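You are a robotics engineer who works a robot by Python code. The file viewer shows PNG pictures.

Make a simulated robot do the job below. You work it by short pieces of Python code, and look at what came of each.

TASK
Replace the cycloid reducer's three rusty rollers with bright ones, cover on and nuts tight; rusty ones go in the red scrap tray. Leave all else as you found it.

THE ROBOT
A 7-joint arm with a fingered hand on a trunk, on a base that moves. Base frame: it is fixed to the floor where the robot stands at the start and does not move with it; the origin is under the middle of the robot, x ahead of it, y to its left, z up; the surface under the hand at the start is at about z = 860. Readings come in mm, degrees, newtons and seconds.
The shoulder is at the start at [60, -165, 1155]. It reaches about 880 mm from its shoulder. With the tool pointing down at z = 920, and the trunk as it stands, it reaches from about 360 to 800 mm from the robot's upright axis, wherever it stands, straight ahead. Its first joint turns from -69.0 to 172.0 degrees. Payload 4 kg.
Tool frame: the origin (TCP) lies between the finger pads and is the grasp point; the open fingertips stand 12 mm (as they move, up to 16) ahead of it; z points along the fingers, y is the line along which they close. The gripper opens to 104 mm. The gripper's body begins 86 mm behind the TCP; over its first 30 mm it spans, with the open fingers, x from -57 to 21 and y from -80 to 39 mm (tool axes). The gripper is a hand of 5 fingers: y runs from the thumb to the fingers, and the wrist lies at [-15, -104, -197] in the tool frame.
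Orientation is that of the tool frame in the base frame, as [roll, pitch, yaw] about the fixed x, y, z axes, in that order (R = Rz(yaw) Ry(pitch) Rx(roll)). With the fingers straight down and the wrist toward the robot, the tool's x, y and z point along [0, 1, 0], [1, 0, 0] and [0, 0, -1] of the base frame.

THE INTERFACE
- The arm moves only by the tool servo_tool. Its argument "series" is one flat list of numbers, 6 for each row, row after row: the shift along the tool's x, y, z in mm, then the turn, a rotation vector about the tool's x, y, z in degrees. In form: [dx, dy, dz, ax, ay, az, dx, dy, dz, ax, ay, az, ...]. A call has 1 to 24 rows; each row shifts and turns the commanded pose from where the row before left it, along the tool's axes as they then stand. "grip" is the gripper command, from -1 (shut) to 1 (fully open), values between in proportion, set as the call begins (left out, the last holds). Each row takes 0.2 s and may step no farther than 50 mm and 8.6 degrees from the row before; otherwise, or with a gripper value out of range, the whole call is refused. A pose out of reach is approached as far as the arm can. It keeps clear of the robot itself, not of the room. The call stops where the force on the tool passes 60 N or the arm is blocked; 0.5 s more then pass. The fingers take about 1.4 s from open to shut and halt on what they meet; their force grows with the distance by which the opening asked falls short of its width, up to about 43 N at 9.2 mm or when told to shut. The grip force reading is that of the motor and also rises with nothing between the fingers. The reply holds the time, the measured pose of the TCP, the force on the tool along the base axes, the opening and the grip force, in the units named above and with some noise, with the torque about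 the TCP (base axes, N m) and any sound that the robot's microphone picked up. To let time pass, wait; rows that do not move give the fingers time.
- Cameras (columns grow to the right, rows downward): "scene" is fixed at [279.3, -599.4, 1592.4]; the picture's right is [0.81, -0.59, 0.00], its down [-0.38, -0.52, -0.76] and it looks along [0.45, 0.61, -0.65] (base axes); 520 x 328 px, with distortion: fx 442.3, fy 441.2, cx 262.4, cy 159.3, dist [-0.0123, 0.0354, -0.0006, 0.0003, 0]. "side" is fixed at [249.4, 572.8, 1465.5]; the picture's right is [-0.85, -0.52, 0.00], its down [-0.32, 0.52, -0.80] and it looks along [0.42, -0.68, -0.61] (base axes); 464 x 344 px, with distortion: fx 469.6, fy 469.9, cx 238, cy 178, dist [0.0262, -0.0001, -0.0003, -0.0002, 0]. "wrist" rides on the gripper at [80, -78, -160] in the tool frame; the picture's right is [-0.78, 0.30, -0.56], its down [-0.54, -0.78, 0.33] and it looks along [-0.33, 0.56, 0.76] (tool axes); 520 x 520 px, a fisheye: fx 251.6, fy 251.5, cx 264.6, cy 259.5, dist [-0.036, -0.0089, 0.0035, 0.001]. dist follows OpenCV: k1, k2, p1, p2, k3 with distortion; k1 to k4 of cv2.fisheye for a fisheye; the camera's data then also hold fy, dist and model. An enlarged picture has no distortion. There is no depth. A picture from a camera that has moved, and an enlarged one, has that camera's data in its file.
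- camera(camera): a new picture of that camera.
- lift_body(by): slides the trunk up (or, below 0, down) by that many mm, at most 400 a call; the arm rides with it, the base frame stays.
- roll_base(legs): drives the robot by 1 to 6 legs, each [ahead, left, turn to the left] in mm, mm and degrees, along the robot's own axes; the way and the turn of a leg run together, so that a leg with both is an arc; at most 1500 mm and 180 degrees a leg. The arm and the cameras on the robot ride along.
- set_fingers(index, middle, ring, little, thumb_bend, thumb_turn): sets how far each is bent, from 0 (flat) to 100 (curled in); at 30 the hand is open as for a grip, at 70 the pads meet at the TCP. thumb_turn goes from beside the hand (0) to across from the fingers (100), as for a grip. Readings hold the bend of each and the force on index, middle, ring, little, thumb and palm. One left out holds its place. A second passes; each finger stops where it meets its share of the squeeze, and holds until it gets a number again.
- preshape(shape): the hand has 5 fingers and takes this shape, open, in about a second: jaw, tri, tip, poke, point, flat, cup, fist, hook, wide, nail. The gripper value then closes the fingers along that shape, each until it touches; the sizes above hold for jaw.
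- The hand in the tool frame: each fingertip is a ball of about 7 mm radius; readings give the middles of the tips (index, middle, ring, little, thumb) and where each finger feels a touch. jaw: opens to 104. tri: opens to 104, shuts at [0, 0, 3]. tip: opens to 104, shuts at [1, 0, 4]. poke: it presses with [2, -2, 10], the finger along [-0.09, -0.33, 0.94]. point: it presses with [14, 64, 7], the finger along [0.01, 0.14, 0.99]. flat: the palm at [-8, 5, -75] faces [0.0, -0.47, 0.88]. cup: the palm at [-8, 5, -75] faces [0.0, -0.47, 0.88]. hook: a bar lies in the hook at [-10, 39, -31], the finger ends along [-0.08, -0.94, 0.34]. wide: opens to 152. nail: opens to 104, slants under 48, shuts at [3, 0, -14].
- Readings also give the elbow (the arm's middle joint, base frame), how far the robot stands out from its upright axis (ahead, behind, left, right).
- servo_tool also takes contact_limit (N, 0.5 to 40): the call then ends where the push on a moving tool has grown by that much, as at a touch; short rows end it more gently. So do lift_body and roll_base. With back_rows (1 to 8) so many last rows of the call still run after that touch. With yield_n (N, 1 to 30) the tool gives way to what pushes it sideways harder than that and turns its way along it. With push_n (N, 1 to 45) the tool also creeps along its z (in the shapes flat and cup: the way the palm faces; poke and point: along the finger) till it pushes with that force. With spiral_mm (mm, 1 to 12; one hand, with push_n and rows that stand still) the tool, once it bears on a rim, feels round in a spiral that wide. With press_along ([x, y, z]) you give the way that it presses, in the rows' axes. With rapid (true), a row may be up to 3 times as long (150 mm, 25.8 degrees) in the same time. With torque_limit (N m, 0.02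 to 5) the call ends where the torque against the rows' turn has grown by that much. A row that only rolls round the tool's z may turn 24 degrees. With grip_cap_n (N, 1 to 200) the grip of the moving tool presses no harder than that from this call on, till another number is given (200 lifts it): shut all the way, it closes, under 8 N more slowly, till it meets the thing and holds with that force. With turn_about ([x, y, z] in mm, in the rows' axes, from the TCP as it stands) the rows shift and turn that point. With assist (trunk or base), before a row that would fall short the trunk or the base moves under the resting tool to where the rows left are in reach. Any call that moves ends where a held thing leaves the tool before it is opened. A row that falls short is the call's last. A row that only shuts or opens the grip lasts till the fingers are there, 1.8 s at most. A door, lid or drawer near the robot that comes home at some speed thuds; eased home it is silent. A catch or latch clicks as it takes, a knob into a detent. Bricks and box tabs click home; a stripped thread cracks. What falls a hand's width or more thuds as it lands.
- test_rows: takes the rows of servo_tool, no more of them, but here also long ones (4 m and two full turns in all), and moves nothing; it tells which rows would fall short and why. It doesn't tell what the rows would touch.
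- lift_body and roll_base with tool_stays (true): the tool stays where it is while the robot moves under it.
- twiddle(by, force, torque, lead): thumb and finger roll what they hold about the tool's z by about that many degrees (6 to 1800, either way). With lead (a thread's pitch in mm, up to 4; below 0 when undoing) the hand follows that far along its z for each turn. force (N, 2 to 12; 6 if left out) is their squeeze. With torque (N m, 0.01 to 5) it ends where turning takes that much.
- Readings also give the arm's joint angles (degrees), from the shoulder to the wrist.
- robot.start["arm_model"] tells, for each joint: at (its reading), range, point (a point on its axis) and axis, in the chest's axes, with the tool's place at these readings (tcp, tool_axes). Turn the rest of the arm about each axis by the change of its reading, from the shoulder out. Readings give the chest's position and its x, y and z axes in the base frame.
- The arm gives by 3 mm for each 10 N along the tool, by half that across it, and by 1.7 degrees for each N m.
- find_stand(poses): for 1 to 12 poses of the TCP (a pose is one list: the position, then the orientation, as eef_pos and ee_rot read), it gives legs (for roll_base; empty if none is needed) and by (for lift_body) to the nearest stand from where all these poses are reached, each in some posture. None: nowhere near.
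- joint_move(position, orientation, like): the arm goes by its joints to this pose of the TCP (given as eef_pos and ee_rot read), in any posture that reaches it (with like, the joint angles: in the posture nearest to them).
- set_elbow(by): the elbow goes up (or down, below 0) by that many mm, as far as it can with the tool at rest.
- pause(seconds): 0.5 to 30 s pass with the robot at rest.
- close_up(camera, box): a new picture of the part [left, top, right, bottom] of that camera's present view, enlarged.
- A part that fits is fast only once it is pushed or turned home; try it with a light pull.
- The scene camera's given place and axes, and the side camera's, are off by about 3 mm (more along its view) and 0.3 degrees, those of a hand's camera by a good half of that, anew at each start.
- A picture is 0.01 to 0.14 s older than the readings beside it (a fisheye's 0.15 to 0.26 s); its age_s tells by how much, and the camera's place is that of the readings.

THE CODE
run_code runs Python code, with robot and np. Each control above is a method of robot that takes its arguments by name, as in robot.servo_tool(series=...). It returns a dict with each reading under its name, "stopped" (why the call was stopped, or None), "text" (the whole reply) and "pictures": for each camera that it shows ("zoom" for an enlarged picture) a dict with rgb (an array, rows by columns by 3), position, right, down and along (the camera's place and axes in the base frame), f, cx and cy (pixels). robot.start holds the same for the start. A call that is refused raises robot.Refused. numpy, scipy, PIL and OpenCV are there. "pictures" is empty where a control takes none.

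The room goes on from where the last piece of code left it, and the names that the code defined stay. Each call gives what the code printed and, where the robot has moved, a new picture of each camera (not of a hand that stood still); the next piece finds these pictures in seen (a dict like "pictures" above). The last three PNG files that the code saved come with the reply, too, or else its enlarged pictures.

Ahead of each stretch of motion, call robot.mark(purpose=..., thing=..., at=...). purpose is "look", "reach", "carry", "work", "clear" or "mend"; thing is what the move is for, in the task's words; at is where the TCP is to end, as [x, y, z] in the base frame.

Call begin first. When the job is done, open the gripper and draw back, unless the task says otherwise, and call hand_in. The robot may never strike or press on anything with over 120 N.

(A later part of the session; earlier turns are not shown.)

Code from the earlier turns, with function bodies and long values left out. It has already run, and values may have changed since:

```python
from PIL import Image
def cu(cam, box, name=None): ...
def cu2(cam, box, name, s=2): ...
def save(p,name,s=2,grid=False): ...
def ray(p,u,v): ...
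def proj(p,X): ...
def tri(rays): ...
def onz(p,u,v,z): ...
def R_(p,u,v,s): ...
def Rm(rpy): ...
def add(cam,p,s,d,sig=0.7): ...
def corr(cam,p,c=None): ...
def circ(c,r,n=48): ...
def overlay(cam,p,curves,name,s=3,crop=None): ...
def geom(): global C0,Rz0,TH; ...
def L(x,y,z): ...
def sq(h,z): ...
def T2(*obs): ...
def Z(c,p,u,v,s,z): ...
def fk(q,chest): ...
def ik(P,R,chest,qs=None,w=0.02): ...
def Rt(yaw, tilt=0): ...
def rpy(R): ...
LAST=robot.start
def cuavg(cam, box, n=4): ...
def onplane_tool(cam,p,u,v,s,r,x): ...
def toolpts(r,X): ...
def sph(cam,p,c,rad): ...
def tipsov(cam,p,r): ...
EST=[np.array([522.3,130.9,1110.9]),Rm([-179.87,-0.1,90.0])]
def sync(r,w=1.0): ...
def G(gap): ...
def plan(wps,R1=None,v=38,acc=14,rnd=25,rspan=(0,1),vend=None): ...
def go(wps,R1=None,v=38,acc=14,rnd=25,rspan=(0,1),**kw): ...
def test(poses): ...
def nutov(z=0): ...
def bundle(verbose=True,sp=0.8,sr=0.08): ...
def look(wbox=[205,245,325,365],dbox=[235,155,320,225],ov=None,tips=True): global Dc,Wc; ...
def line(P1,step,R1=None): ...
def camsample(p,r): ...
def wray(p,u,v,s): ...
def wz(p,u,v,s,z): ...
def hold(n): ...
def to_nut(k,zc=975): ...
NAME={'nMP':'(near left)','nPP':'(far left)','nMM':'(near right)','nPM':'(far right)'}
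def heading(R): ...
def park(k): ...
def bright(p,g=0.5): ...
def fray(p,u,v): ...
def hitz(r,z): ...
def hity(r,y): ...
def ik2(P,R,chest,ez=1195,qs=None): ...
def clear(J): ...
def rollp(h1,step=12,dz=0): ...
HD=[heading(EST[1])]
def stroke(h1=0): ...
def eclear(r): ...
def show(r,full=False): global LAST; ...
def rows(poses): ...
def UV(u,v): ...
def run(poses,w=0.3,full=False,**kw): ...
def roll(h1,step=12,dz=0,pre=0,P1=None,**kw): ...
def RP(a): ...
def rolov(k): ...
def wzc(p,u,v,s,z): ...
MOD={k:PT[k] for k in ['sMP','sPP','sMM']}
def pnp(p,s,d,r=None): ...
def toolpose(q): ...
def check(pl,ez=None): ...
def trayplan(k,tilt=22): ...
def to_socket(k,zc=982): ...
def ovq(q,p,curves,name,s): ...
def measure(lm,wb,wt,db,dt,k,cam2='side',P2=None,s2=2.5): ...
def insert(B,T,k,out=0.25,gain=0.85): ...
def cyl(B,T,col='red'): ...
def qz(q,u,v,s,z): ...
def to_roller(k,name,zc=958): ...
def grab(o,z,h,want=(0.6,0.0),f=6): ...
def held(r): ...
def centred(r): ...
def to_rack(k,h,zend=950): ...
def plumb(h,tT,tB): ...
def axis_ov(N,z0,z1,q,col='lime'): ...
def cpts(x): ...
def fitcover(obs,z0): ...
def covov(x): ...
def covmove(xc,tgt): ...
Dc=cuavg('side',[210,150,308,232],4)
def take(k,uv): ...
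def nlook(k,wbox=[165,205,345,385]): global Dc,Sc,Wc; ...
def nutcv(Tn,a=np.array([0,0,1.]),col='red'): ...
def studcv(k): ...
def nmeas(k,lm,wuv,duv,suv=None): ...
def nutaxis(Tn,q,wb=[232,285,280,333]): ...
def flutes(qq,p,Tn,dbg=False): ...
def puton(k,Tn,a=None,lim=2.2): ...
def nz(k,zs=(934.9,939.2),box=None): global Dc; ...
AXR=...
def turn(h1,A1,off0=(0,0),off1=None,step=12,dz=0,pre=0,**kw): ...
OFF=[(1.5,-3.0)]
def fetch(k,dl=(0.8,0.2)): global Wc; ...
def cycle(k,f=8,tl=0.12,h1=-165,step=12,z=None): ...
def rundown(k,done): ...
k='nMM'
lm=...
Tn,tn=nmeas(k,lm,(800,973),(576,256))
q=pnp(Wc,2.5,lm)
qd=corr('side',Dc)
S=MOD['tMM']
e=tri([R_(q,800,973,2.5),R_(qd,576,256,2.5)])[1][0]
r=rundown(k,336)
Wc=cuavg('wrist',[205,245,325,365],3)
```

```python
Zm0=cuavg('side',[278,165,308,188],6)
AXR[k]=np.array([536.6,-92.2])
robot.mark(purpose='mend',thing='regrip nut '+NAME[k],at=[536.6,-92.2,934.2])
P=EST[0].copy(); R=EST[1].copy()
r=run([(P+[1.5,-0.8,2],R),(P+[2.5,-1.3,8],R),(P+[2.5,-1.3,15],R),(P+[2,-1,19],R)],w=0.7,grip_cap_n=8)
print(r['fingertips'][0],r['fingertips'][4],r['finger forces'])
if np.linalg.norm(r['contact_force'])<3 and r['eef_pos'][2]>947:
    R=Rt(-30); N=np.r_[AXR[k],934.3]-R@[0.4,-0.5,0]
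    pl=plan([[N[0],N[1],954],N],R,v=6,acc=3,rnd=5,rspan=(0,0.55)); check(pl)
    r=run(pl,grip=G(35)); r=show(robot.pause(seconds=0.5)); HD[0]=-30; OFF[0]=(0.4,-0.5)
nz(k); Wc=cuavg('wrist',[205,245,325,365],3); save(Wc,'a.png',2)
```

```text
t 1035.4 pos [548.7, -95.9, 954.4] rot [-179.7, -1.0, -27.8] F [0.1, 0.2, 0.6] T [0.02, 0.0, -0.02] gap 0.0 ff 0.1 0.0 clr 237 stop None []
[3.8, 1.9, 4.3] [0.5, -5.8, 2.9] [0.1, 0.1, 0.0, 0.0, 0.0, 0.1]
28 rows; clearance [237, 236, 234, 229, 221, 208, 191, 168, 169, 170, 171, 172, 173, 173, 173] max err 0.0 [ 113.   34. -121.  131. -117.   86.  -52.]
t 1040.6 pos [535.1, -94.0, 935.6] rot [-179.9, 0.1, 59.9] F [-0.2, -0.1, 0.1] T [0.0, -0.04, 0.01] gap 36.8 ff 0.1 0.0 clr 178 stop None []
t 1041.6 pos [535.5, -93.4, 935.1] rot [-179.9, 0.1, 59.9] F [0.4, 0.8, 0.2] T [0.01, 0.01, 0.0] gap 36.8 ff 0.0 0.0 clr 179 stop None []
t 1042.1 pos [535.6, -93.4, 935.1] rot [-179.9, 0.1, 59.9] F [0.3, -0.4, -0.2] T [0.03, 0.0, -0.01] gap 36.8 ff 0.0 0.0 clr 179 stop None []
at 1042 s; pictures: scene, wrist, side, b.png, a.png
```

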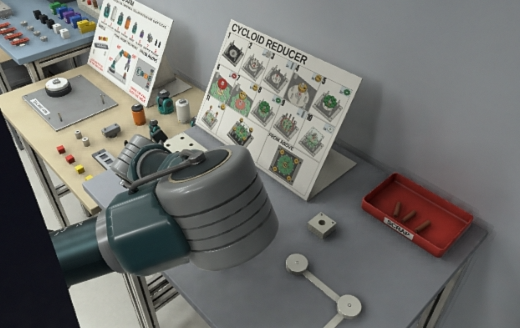

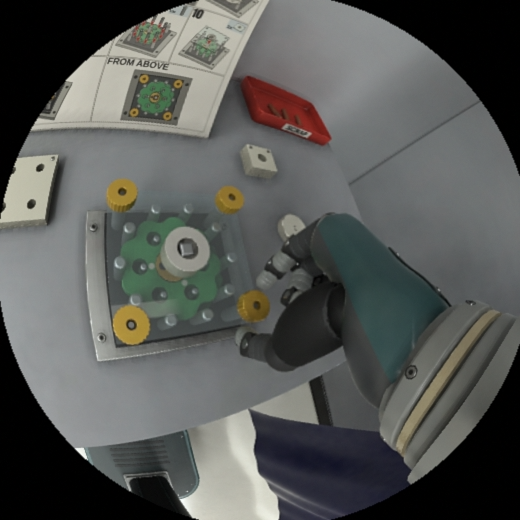

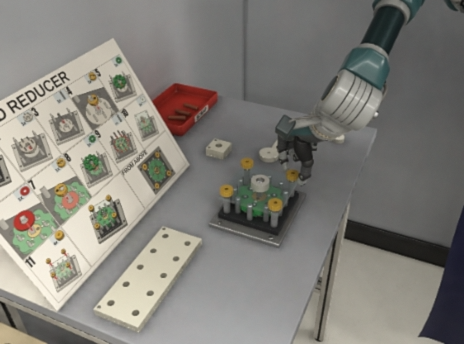

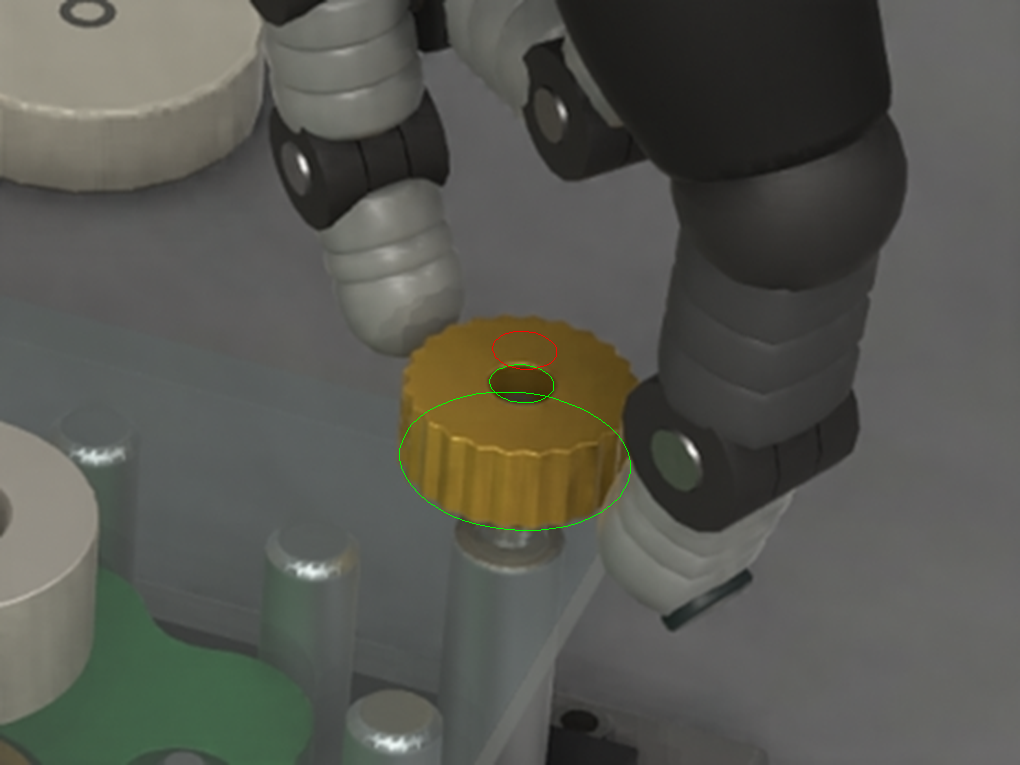

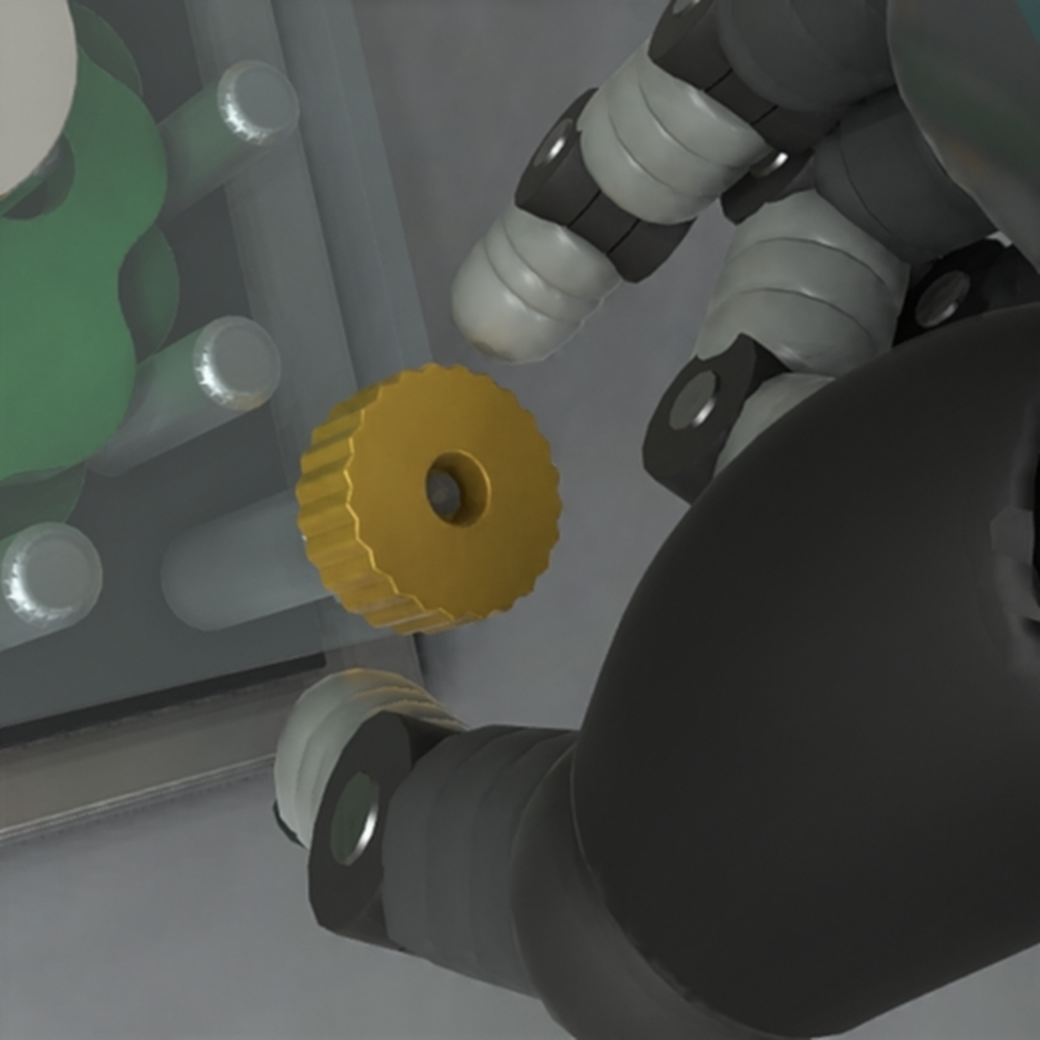

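```python
o=wzc(Wc,459,488,2,-0.5); print(o)
T=EST[0]+EST[1]@[o[0]-0.2,o[1]+0.5,0.5]; r=run([(T,EST[1].copy()),(T,EST[1].copy())],w=0.1)
robot.mark(purpose='work',thing='tighten nut '+NAME[k],at=[float(x) for x in T])
r=run(hold(1),grip=-1,grip_cap_n=15,w=0.1); print(r['fingertips'][0],r['fingertips'][4],r.get('touch'))
Zm1=cuavg('side',[278,165,308,188],6)
if held(r) and np.linalg.norm(r['contact_force'][:2])<3.5:
    A=(EST[0]+EST[1]@[0.2,-0.5,0])[:2]
    r=turn(HD[0]-30,A,(0.2,-0.5),step=4,w=0.1,torque_limit=0.17); print(HD,r['fingertips'][0],r['fingertips'][4],r.get('touch'),r['finger forces'])
Zm2=cuavg('side',[278,165,308,188],6)
im=Image.new('RGB',(1392,348))
for i,zz in enumerate((Zm0,Zm1,Zm2)): im.paste(Image.fromarray(zz['rgb']),(464*i,0))
im.resize((1810,452),Image.LANCZOS).save('b.png')
Wc=cuavg('wrist',[205,245,325,365],3); save(Wc,'a.png',2)
```

```text
[ 1.51  0.46 -0.5 ]
t 1042.8 pos [537.0, -92.7, 934.1] rot [-179.9, 0.1, 59.9] F [1.0, -0.1, 0.1] T [0.0, 0.0, -0.01] gap 36.8 ff 0.0 0.0 clr 180 stop None []
t 1044.5 pos [536.2, -93.2, 933.0] rot [-179.9, 0.1, 59.9] F [0.7, -1.6, -0.1] T [0.0, -0.01, -0.01] gap 17.3 ff 11.8 11.8 clr 180 stop None []
[3.0, 13.4, 3.8] [-0.5, -15.8, 2.1] [[1.5, 10.2, 3.1], None, None, None, [0.8, -12.1, 2.0]]
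t 1047.7 pos [540.0, -91.3, 934.4] rot [180.0, -0.5, 30.5] F [6.1, 4.5, 0.8] T [0.01, 0.0, 0.17] gap 16.3 ff 16.8 13.0 clr 218 stop None []
[-60] [2.2, 11.5, 3.1] [1.1, -15.9, 1.9] [[1.1, 9.5, 3.2], None, None, None, [0.4, -11.3, 1.7]] [16.8, 0.1, 0.0, 0.0, 13.0, 0.0]
at 1048 s; pictures: scene, wrist, side, b.png, a.png
```

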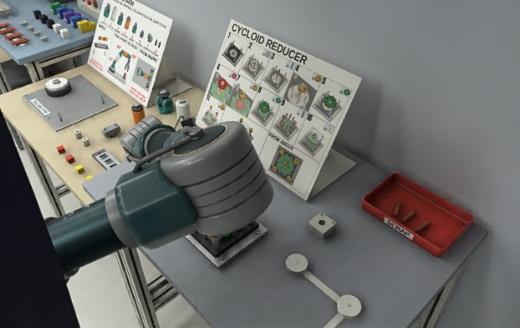

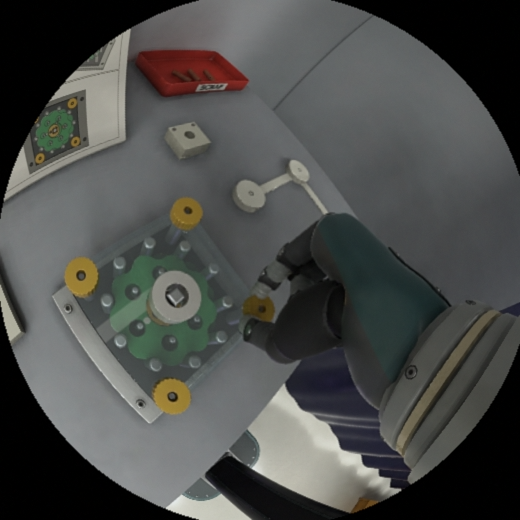

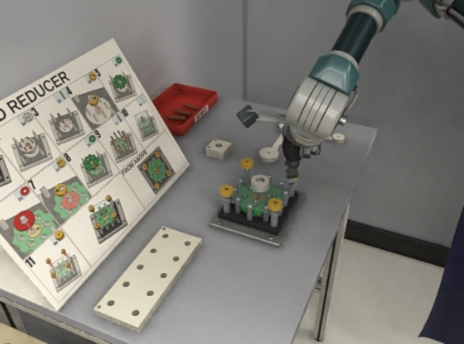

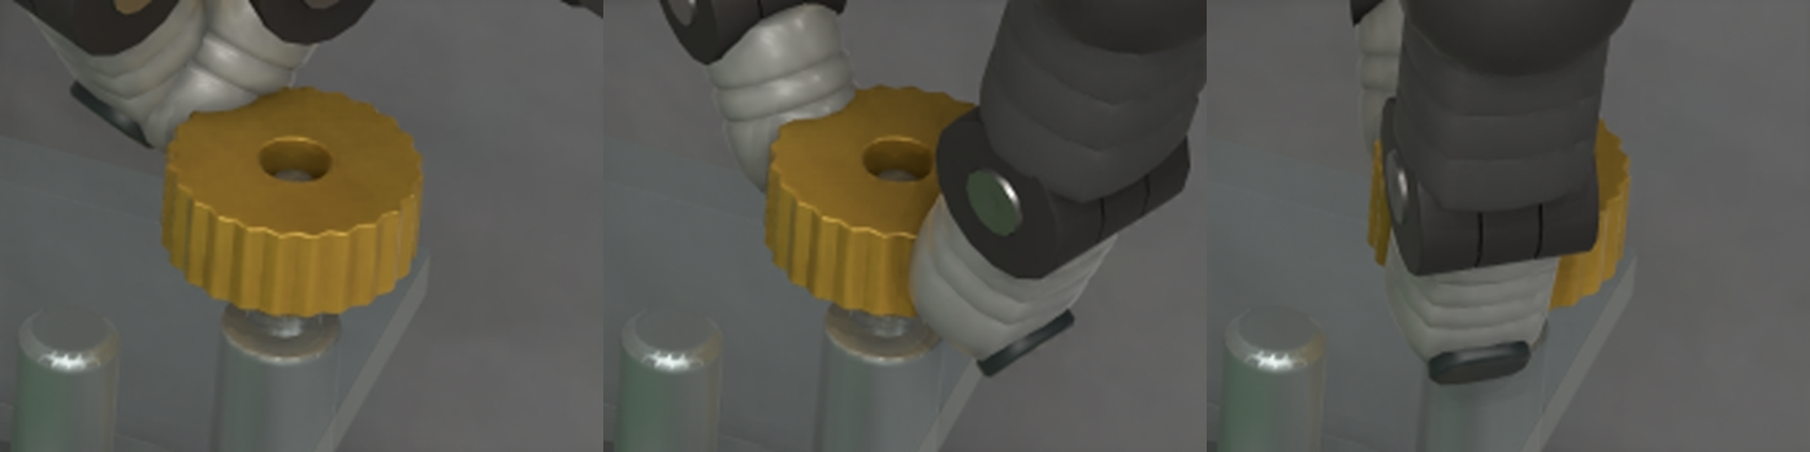

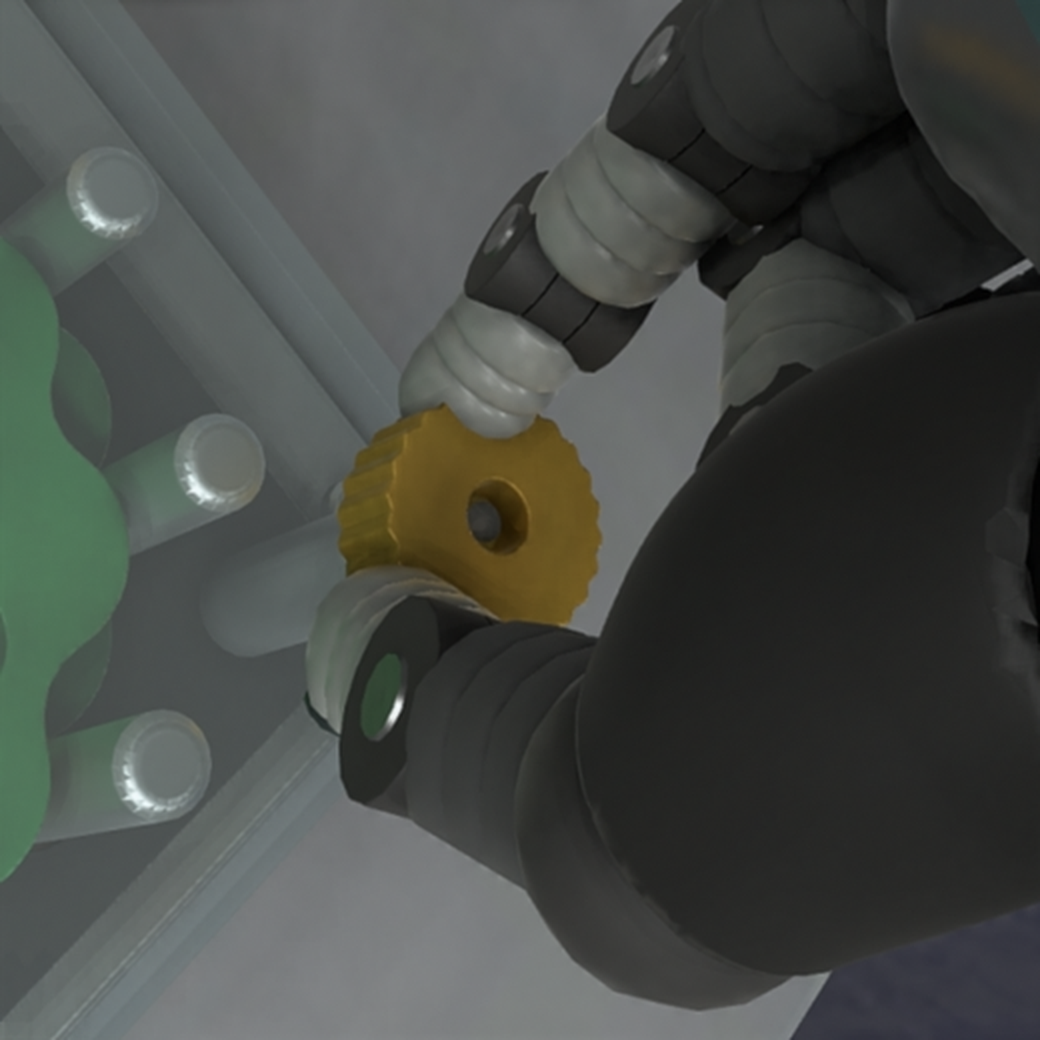

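```python
robot.mark(purpose='clear',thing='nut '+NAME[k]+', tight',at=[float(x) for x in EST[0]])
r=run(hold(3),grip=G(40),w=0.3); print(r['finger forces'])
Zm3=cuavg('side',[278,165,308,188],6)
im=Image.new('RGB',(928,348))
for i,zz in enumerate((Zm0,Zm3)): im.paste(Image.fromarray(zz['rgb']),(464*i,0))
im.resize((1624,609),Image.LANCZOS).save('b.png')
Wc=cuavg('wrist',[205,245,325,365],3); save(Wc,'a.png',2)
```

```text
t 1050.9 pos [541.7, -89.6, 933.1] rot [-180.0, -0.6, 30.5] F [0.1, -0.1, 0.1] T [0.0, -0.02, 0.03] gap 42.3 ff 0.0 0.1 clr 219 stop None []
[0.0, 0.1, 0.0, 0.0, 0.1, 0.1]
at 1051 s; pictures: scene, wrist, side, b.png, a.png
```

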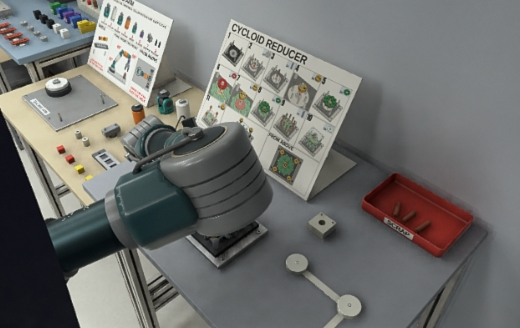

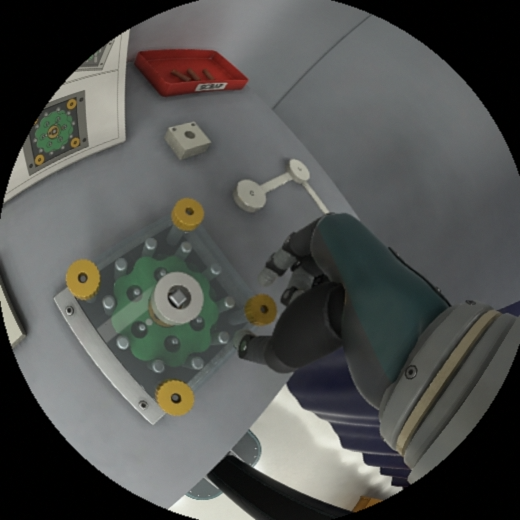

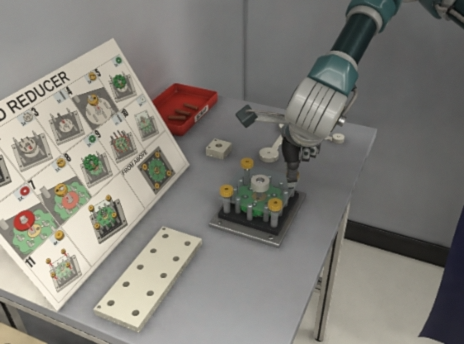

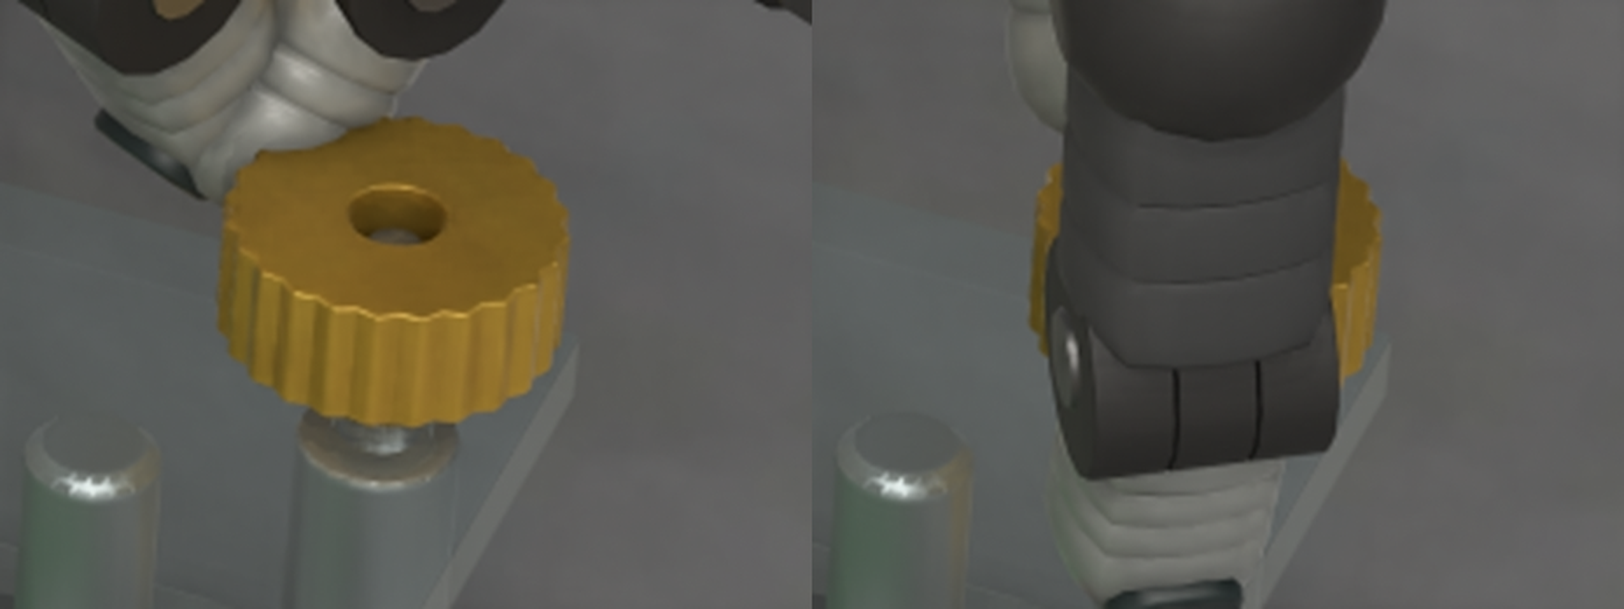

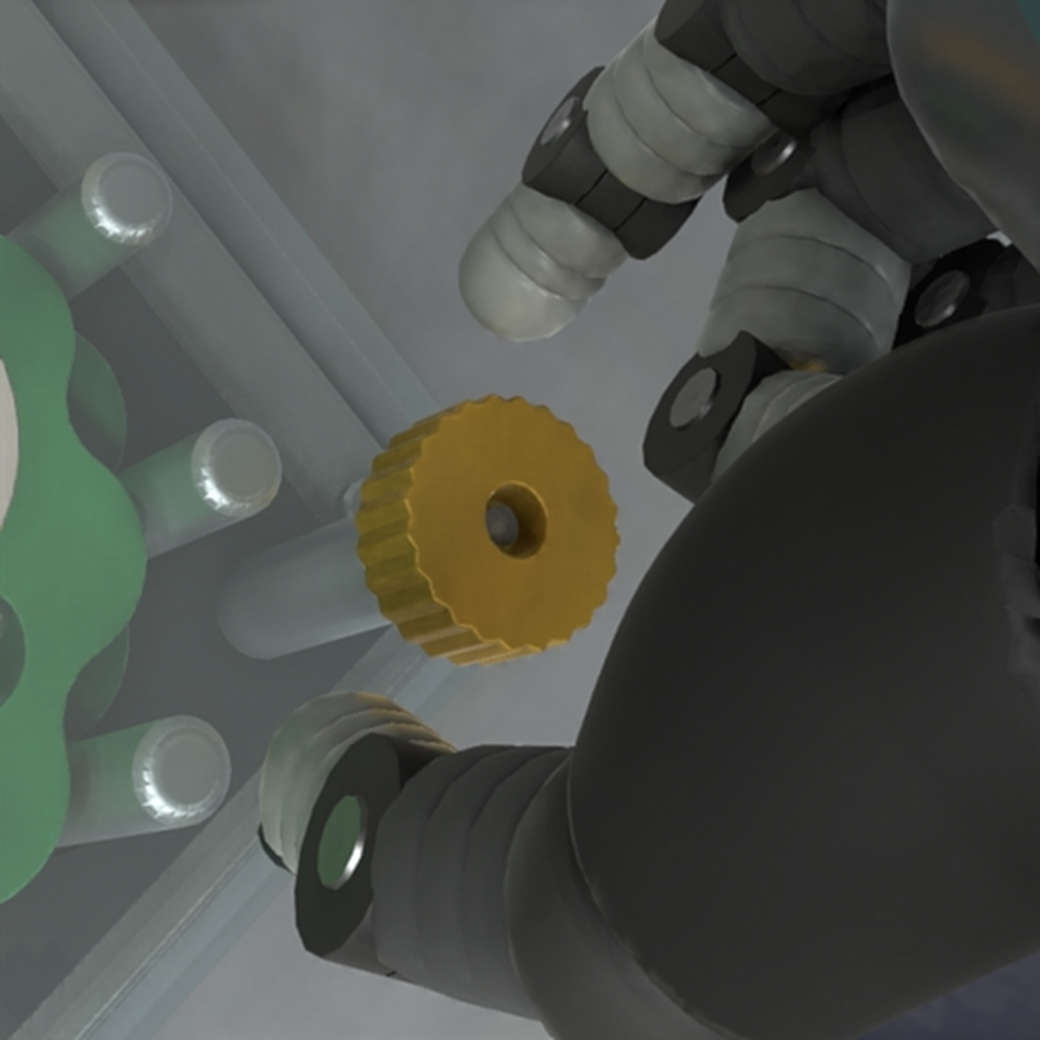

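```python
print({k:LAST[k] for k in LAST if k not in ('text','pictures')})
P=EST[0].copy()
pl=plan([[P[0],P[1],1000],[500,20,1050]],Rt(-15,0),v=34,acc=9,rnd=35,rspan=(0.3,1))
check(pl)
for p,R in pl: print(np.round(p,1))
save(cuavg('side',[240,120,340,220],3),'a.png',1.5)
```

```text
{'stopped': None, 'time': 1050.9, 'eef_pos': [541.7, -89.6, 933.1], 'ee_rot': [-180.0, -0.6, 30.5], 'contact_force': [0.1, -0.1, 0.1], 'mean force': [0.53, 0.52, 0.17], 'ft_torque': [0.0, -0.02, 0.03], 'finger_gap': 42.3, 'grasp_force': 0.1, 'shape': 'tip', 'bend': [55.0, 93.0, 95.0, 96.0, 53.0, 100.0], 'finger forces': [0.0, 0.1, 0.0, 0.0, 0.1, 0.1], 'fingertips': [[0.7, 26.9, 3.2], [-8.6, -3.2, -47.3], [-26.0, -6.7, -56.1], [-36.2, -7.9, -62.6], [-0.5, -27.7, 2.5]], 'joint angles': [113.5, 24.6, -120.4, 121.2, -99.9, 94.6, -27.8], 'elbow': [441.9, -292.5, 1277.5], "joints allow a turn about the tool's z of": [230.0, -110.0], 'trunk travel left (down, up)': [-655.0, 255.0], 'robot x, y, heading': [84.4, -1.1, 0.1], 'stands out': [490.0, 240.0, 240.0, 366.0], 'chest position': [92.3, -2.2, 1160.0], 'chest axes': [[1.0, -0.0001, -0.0026], [0.0001, 1.0, 0.0018], [0.0026, -0.0018, 1.0]], 'stops so far': 1}
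14 rows; clearance [217, 211, 203, 204, 215, 222, 225, 226] max err 0.0 [ 111.   23.  -92.  128. -103.  101.  -63.]
[538.9 -91.6 935.7]
[538.9 -91.6 941.6]
[538.9 -91.6 951.5]
[538.9 -91.6 965.3]
[538.  -89.2 982.9]
[ 534.5  -78.9 1001.2]
[ 528.3  -61.3 1013.6]
[ 521.5  -41.7 1022.4]
[ 515.   -22.9 1030.8]
[ 509.6   -7.5 1037.7]
[ 505.4    4.5 1043.1]
[ 502.4   13.1 1046.9]
[ 500.6   18.3 1049.2]
[ 500.   20. 1050.]
at 1051 s; pictures: a.png
```

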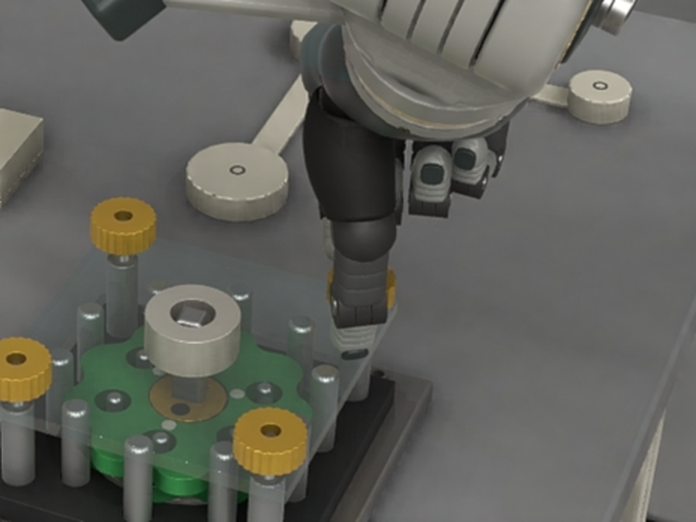

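```python
robot.mark(purpose='clear',thing='near-right nut of the reducer cover',at=[490,0,1050])
P=EST[0].copy()
r=run(plan([[P[0],P[1],978]],v=30,acc=12))
if not r['stopped']:
    pl=plan([[EST[0][0]-5,EST[0][1]+8,1015],[490,0,1050]],Rt(-25,0),v=34,acc=10,rnd=30,rspan=(0.15,1))
    check(pl)
    r=run(pl,grip=1)
```

```text
t 1052.2 pos [537.8, -93.4, 978.0] rot [180.0, 0.0, 30.0] F [0.5, -0.1, 0.3] T [0.01, 0.02, -0.01] gap 42.3 ff 0.0 0.0 clr 207 stop None []
10 rows; clearance [206, 203, 205, 217, 223, 224] max err 0.0 [116.  23. -95. 129. -97. 102. -53.]
t 1054.4 pos [489.4, 0.5, 1050.0] rot [179.8, -0.1, 64.9] F [-0.1, 0.3, 0.8] T [-0.03, 0.01, 0.0] gap 98.6 ff 0.0 0.0 clr 224 stop None []
at 1054 s; pictures: scene, wrist, side
```

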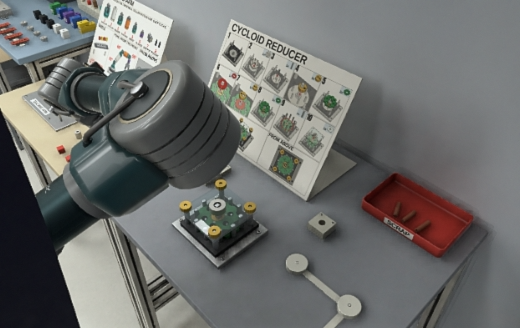

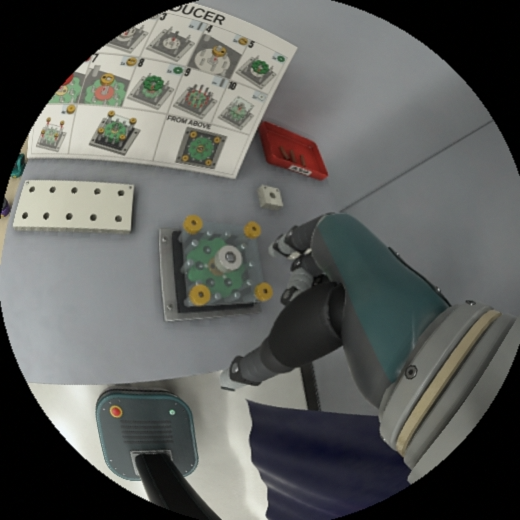

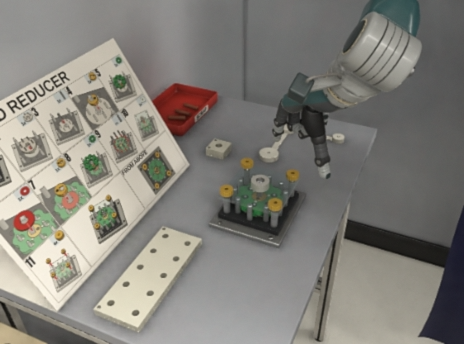

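```python
nz('nMM')
save(cuavg('side',[210,150,308,232],4),'a.png',2)
save(cuavg('scene',[165,170,275,272],4),'c.png',2)
```

```text
at 1054 s; pictures: b.png, a.png, c.png
```

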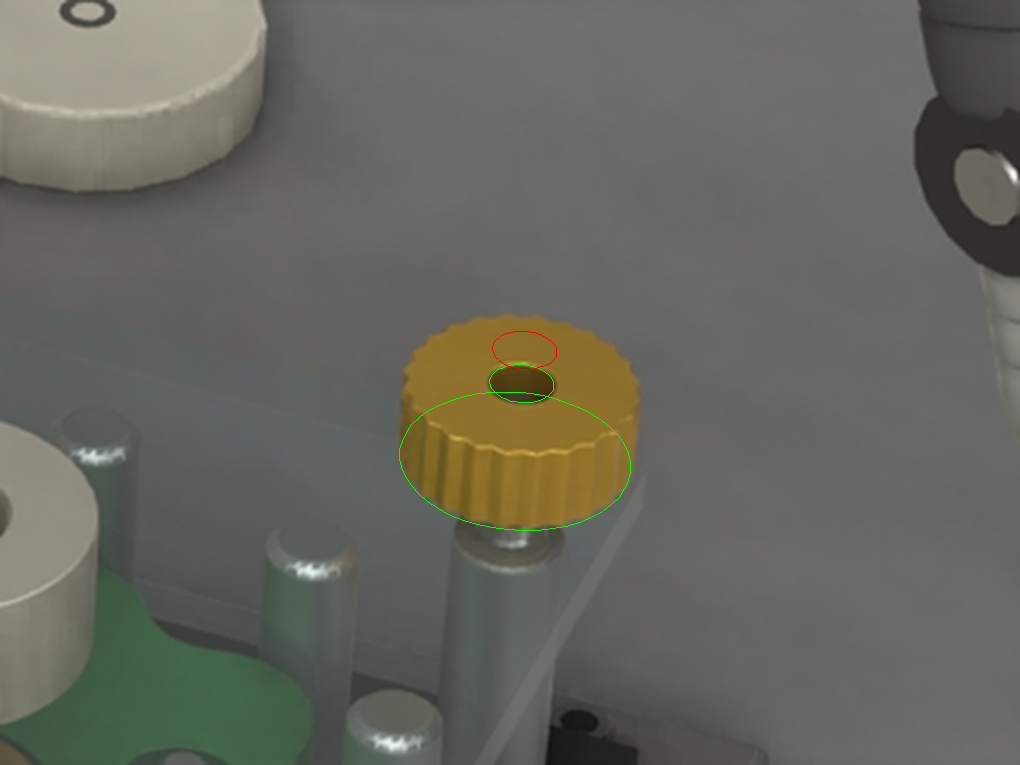

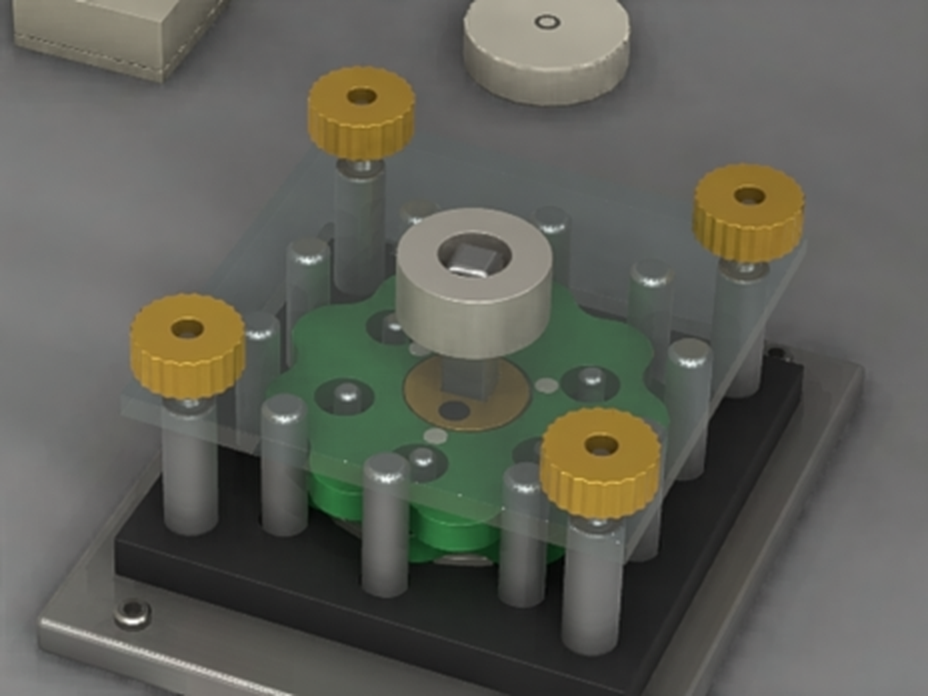

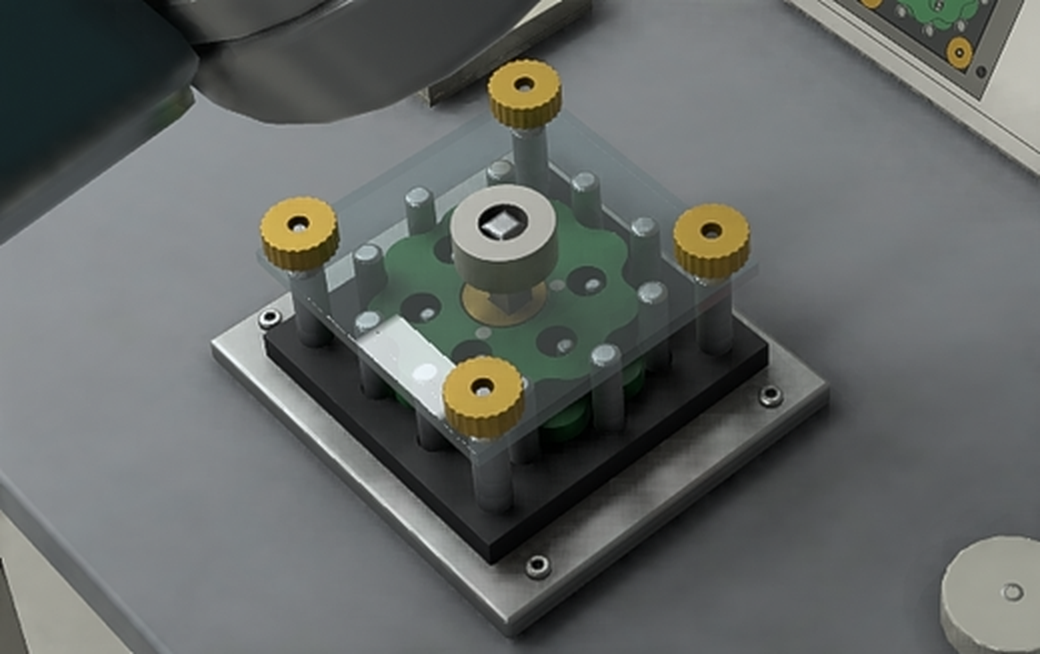

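```python
a=np.hstack([robot.start['pictures']['scene']['rgb'],robot.camera(camera='scene')['pictures']['scene']['rgb']])
Image.fromarray(a).resize((int(a.shape[1]*1.5),int(a.shape[0]*1.5)),Image.LANCZOS).save('a.png')
b=np.hstack([robot.start['pictures']['side']['rgb'],robot.camera(camera='side')['pictures']['side']['rgb']])
Image.fromarray(b).resize((int(b.shape[1]*1.6),int(b.shape[0]*1.6)),Image.LANCZOS).save('b.png')
save(cuavg('scene',[345,150,495,270],3),'c.png',1.5)
```

```text
at 1054 s; pictures: a.png, b.png, c.png
```

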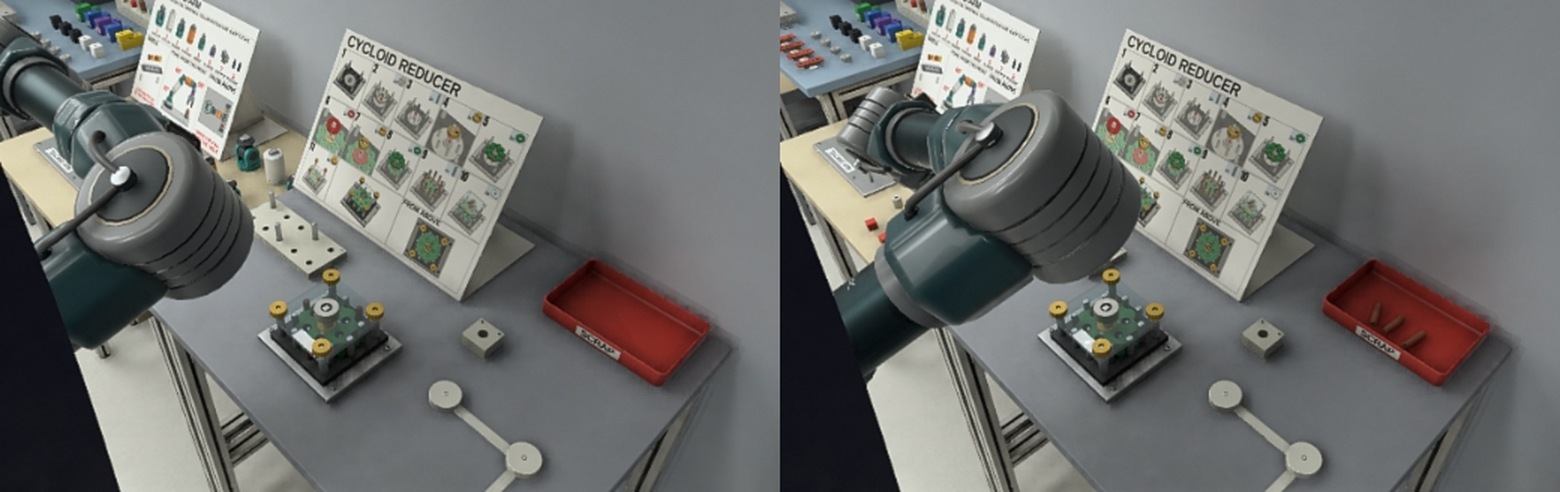

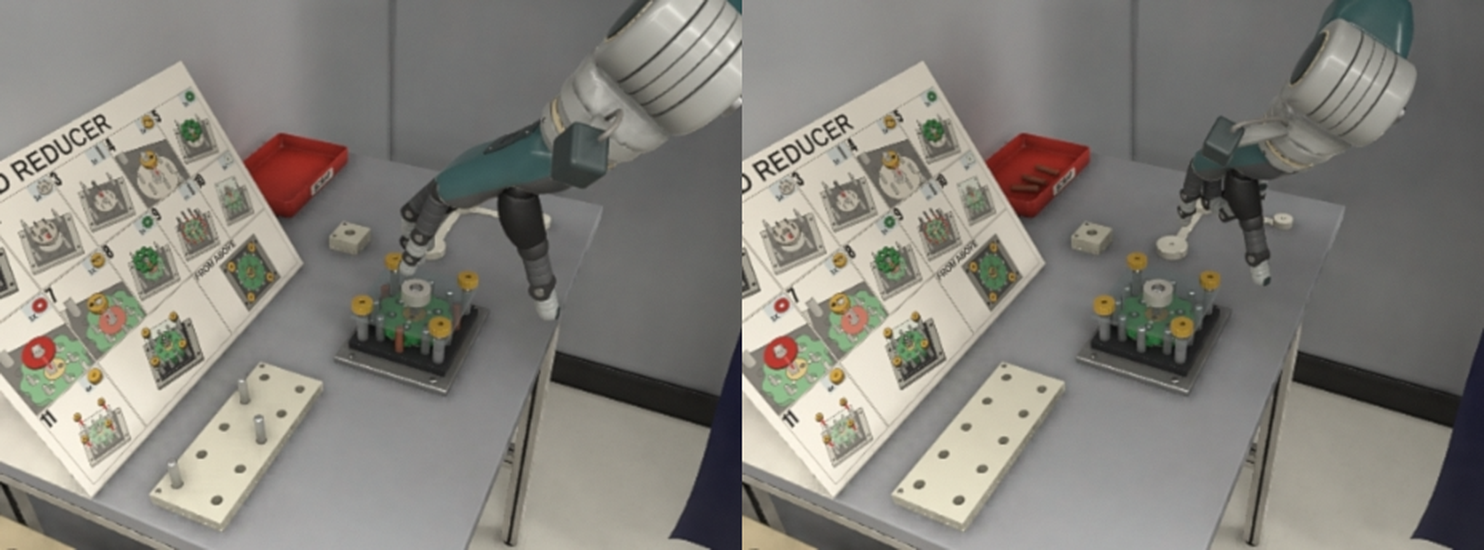

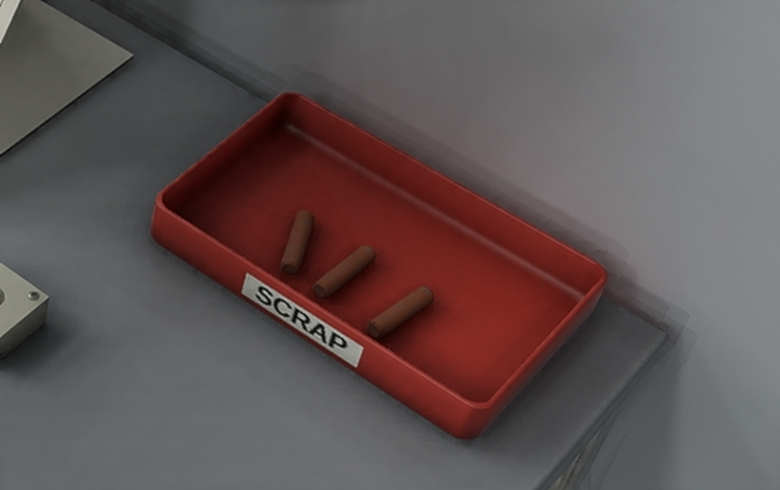

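Request:
hand_in()

```text
Handed in.
```

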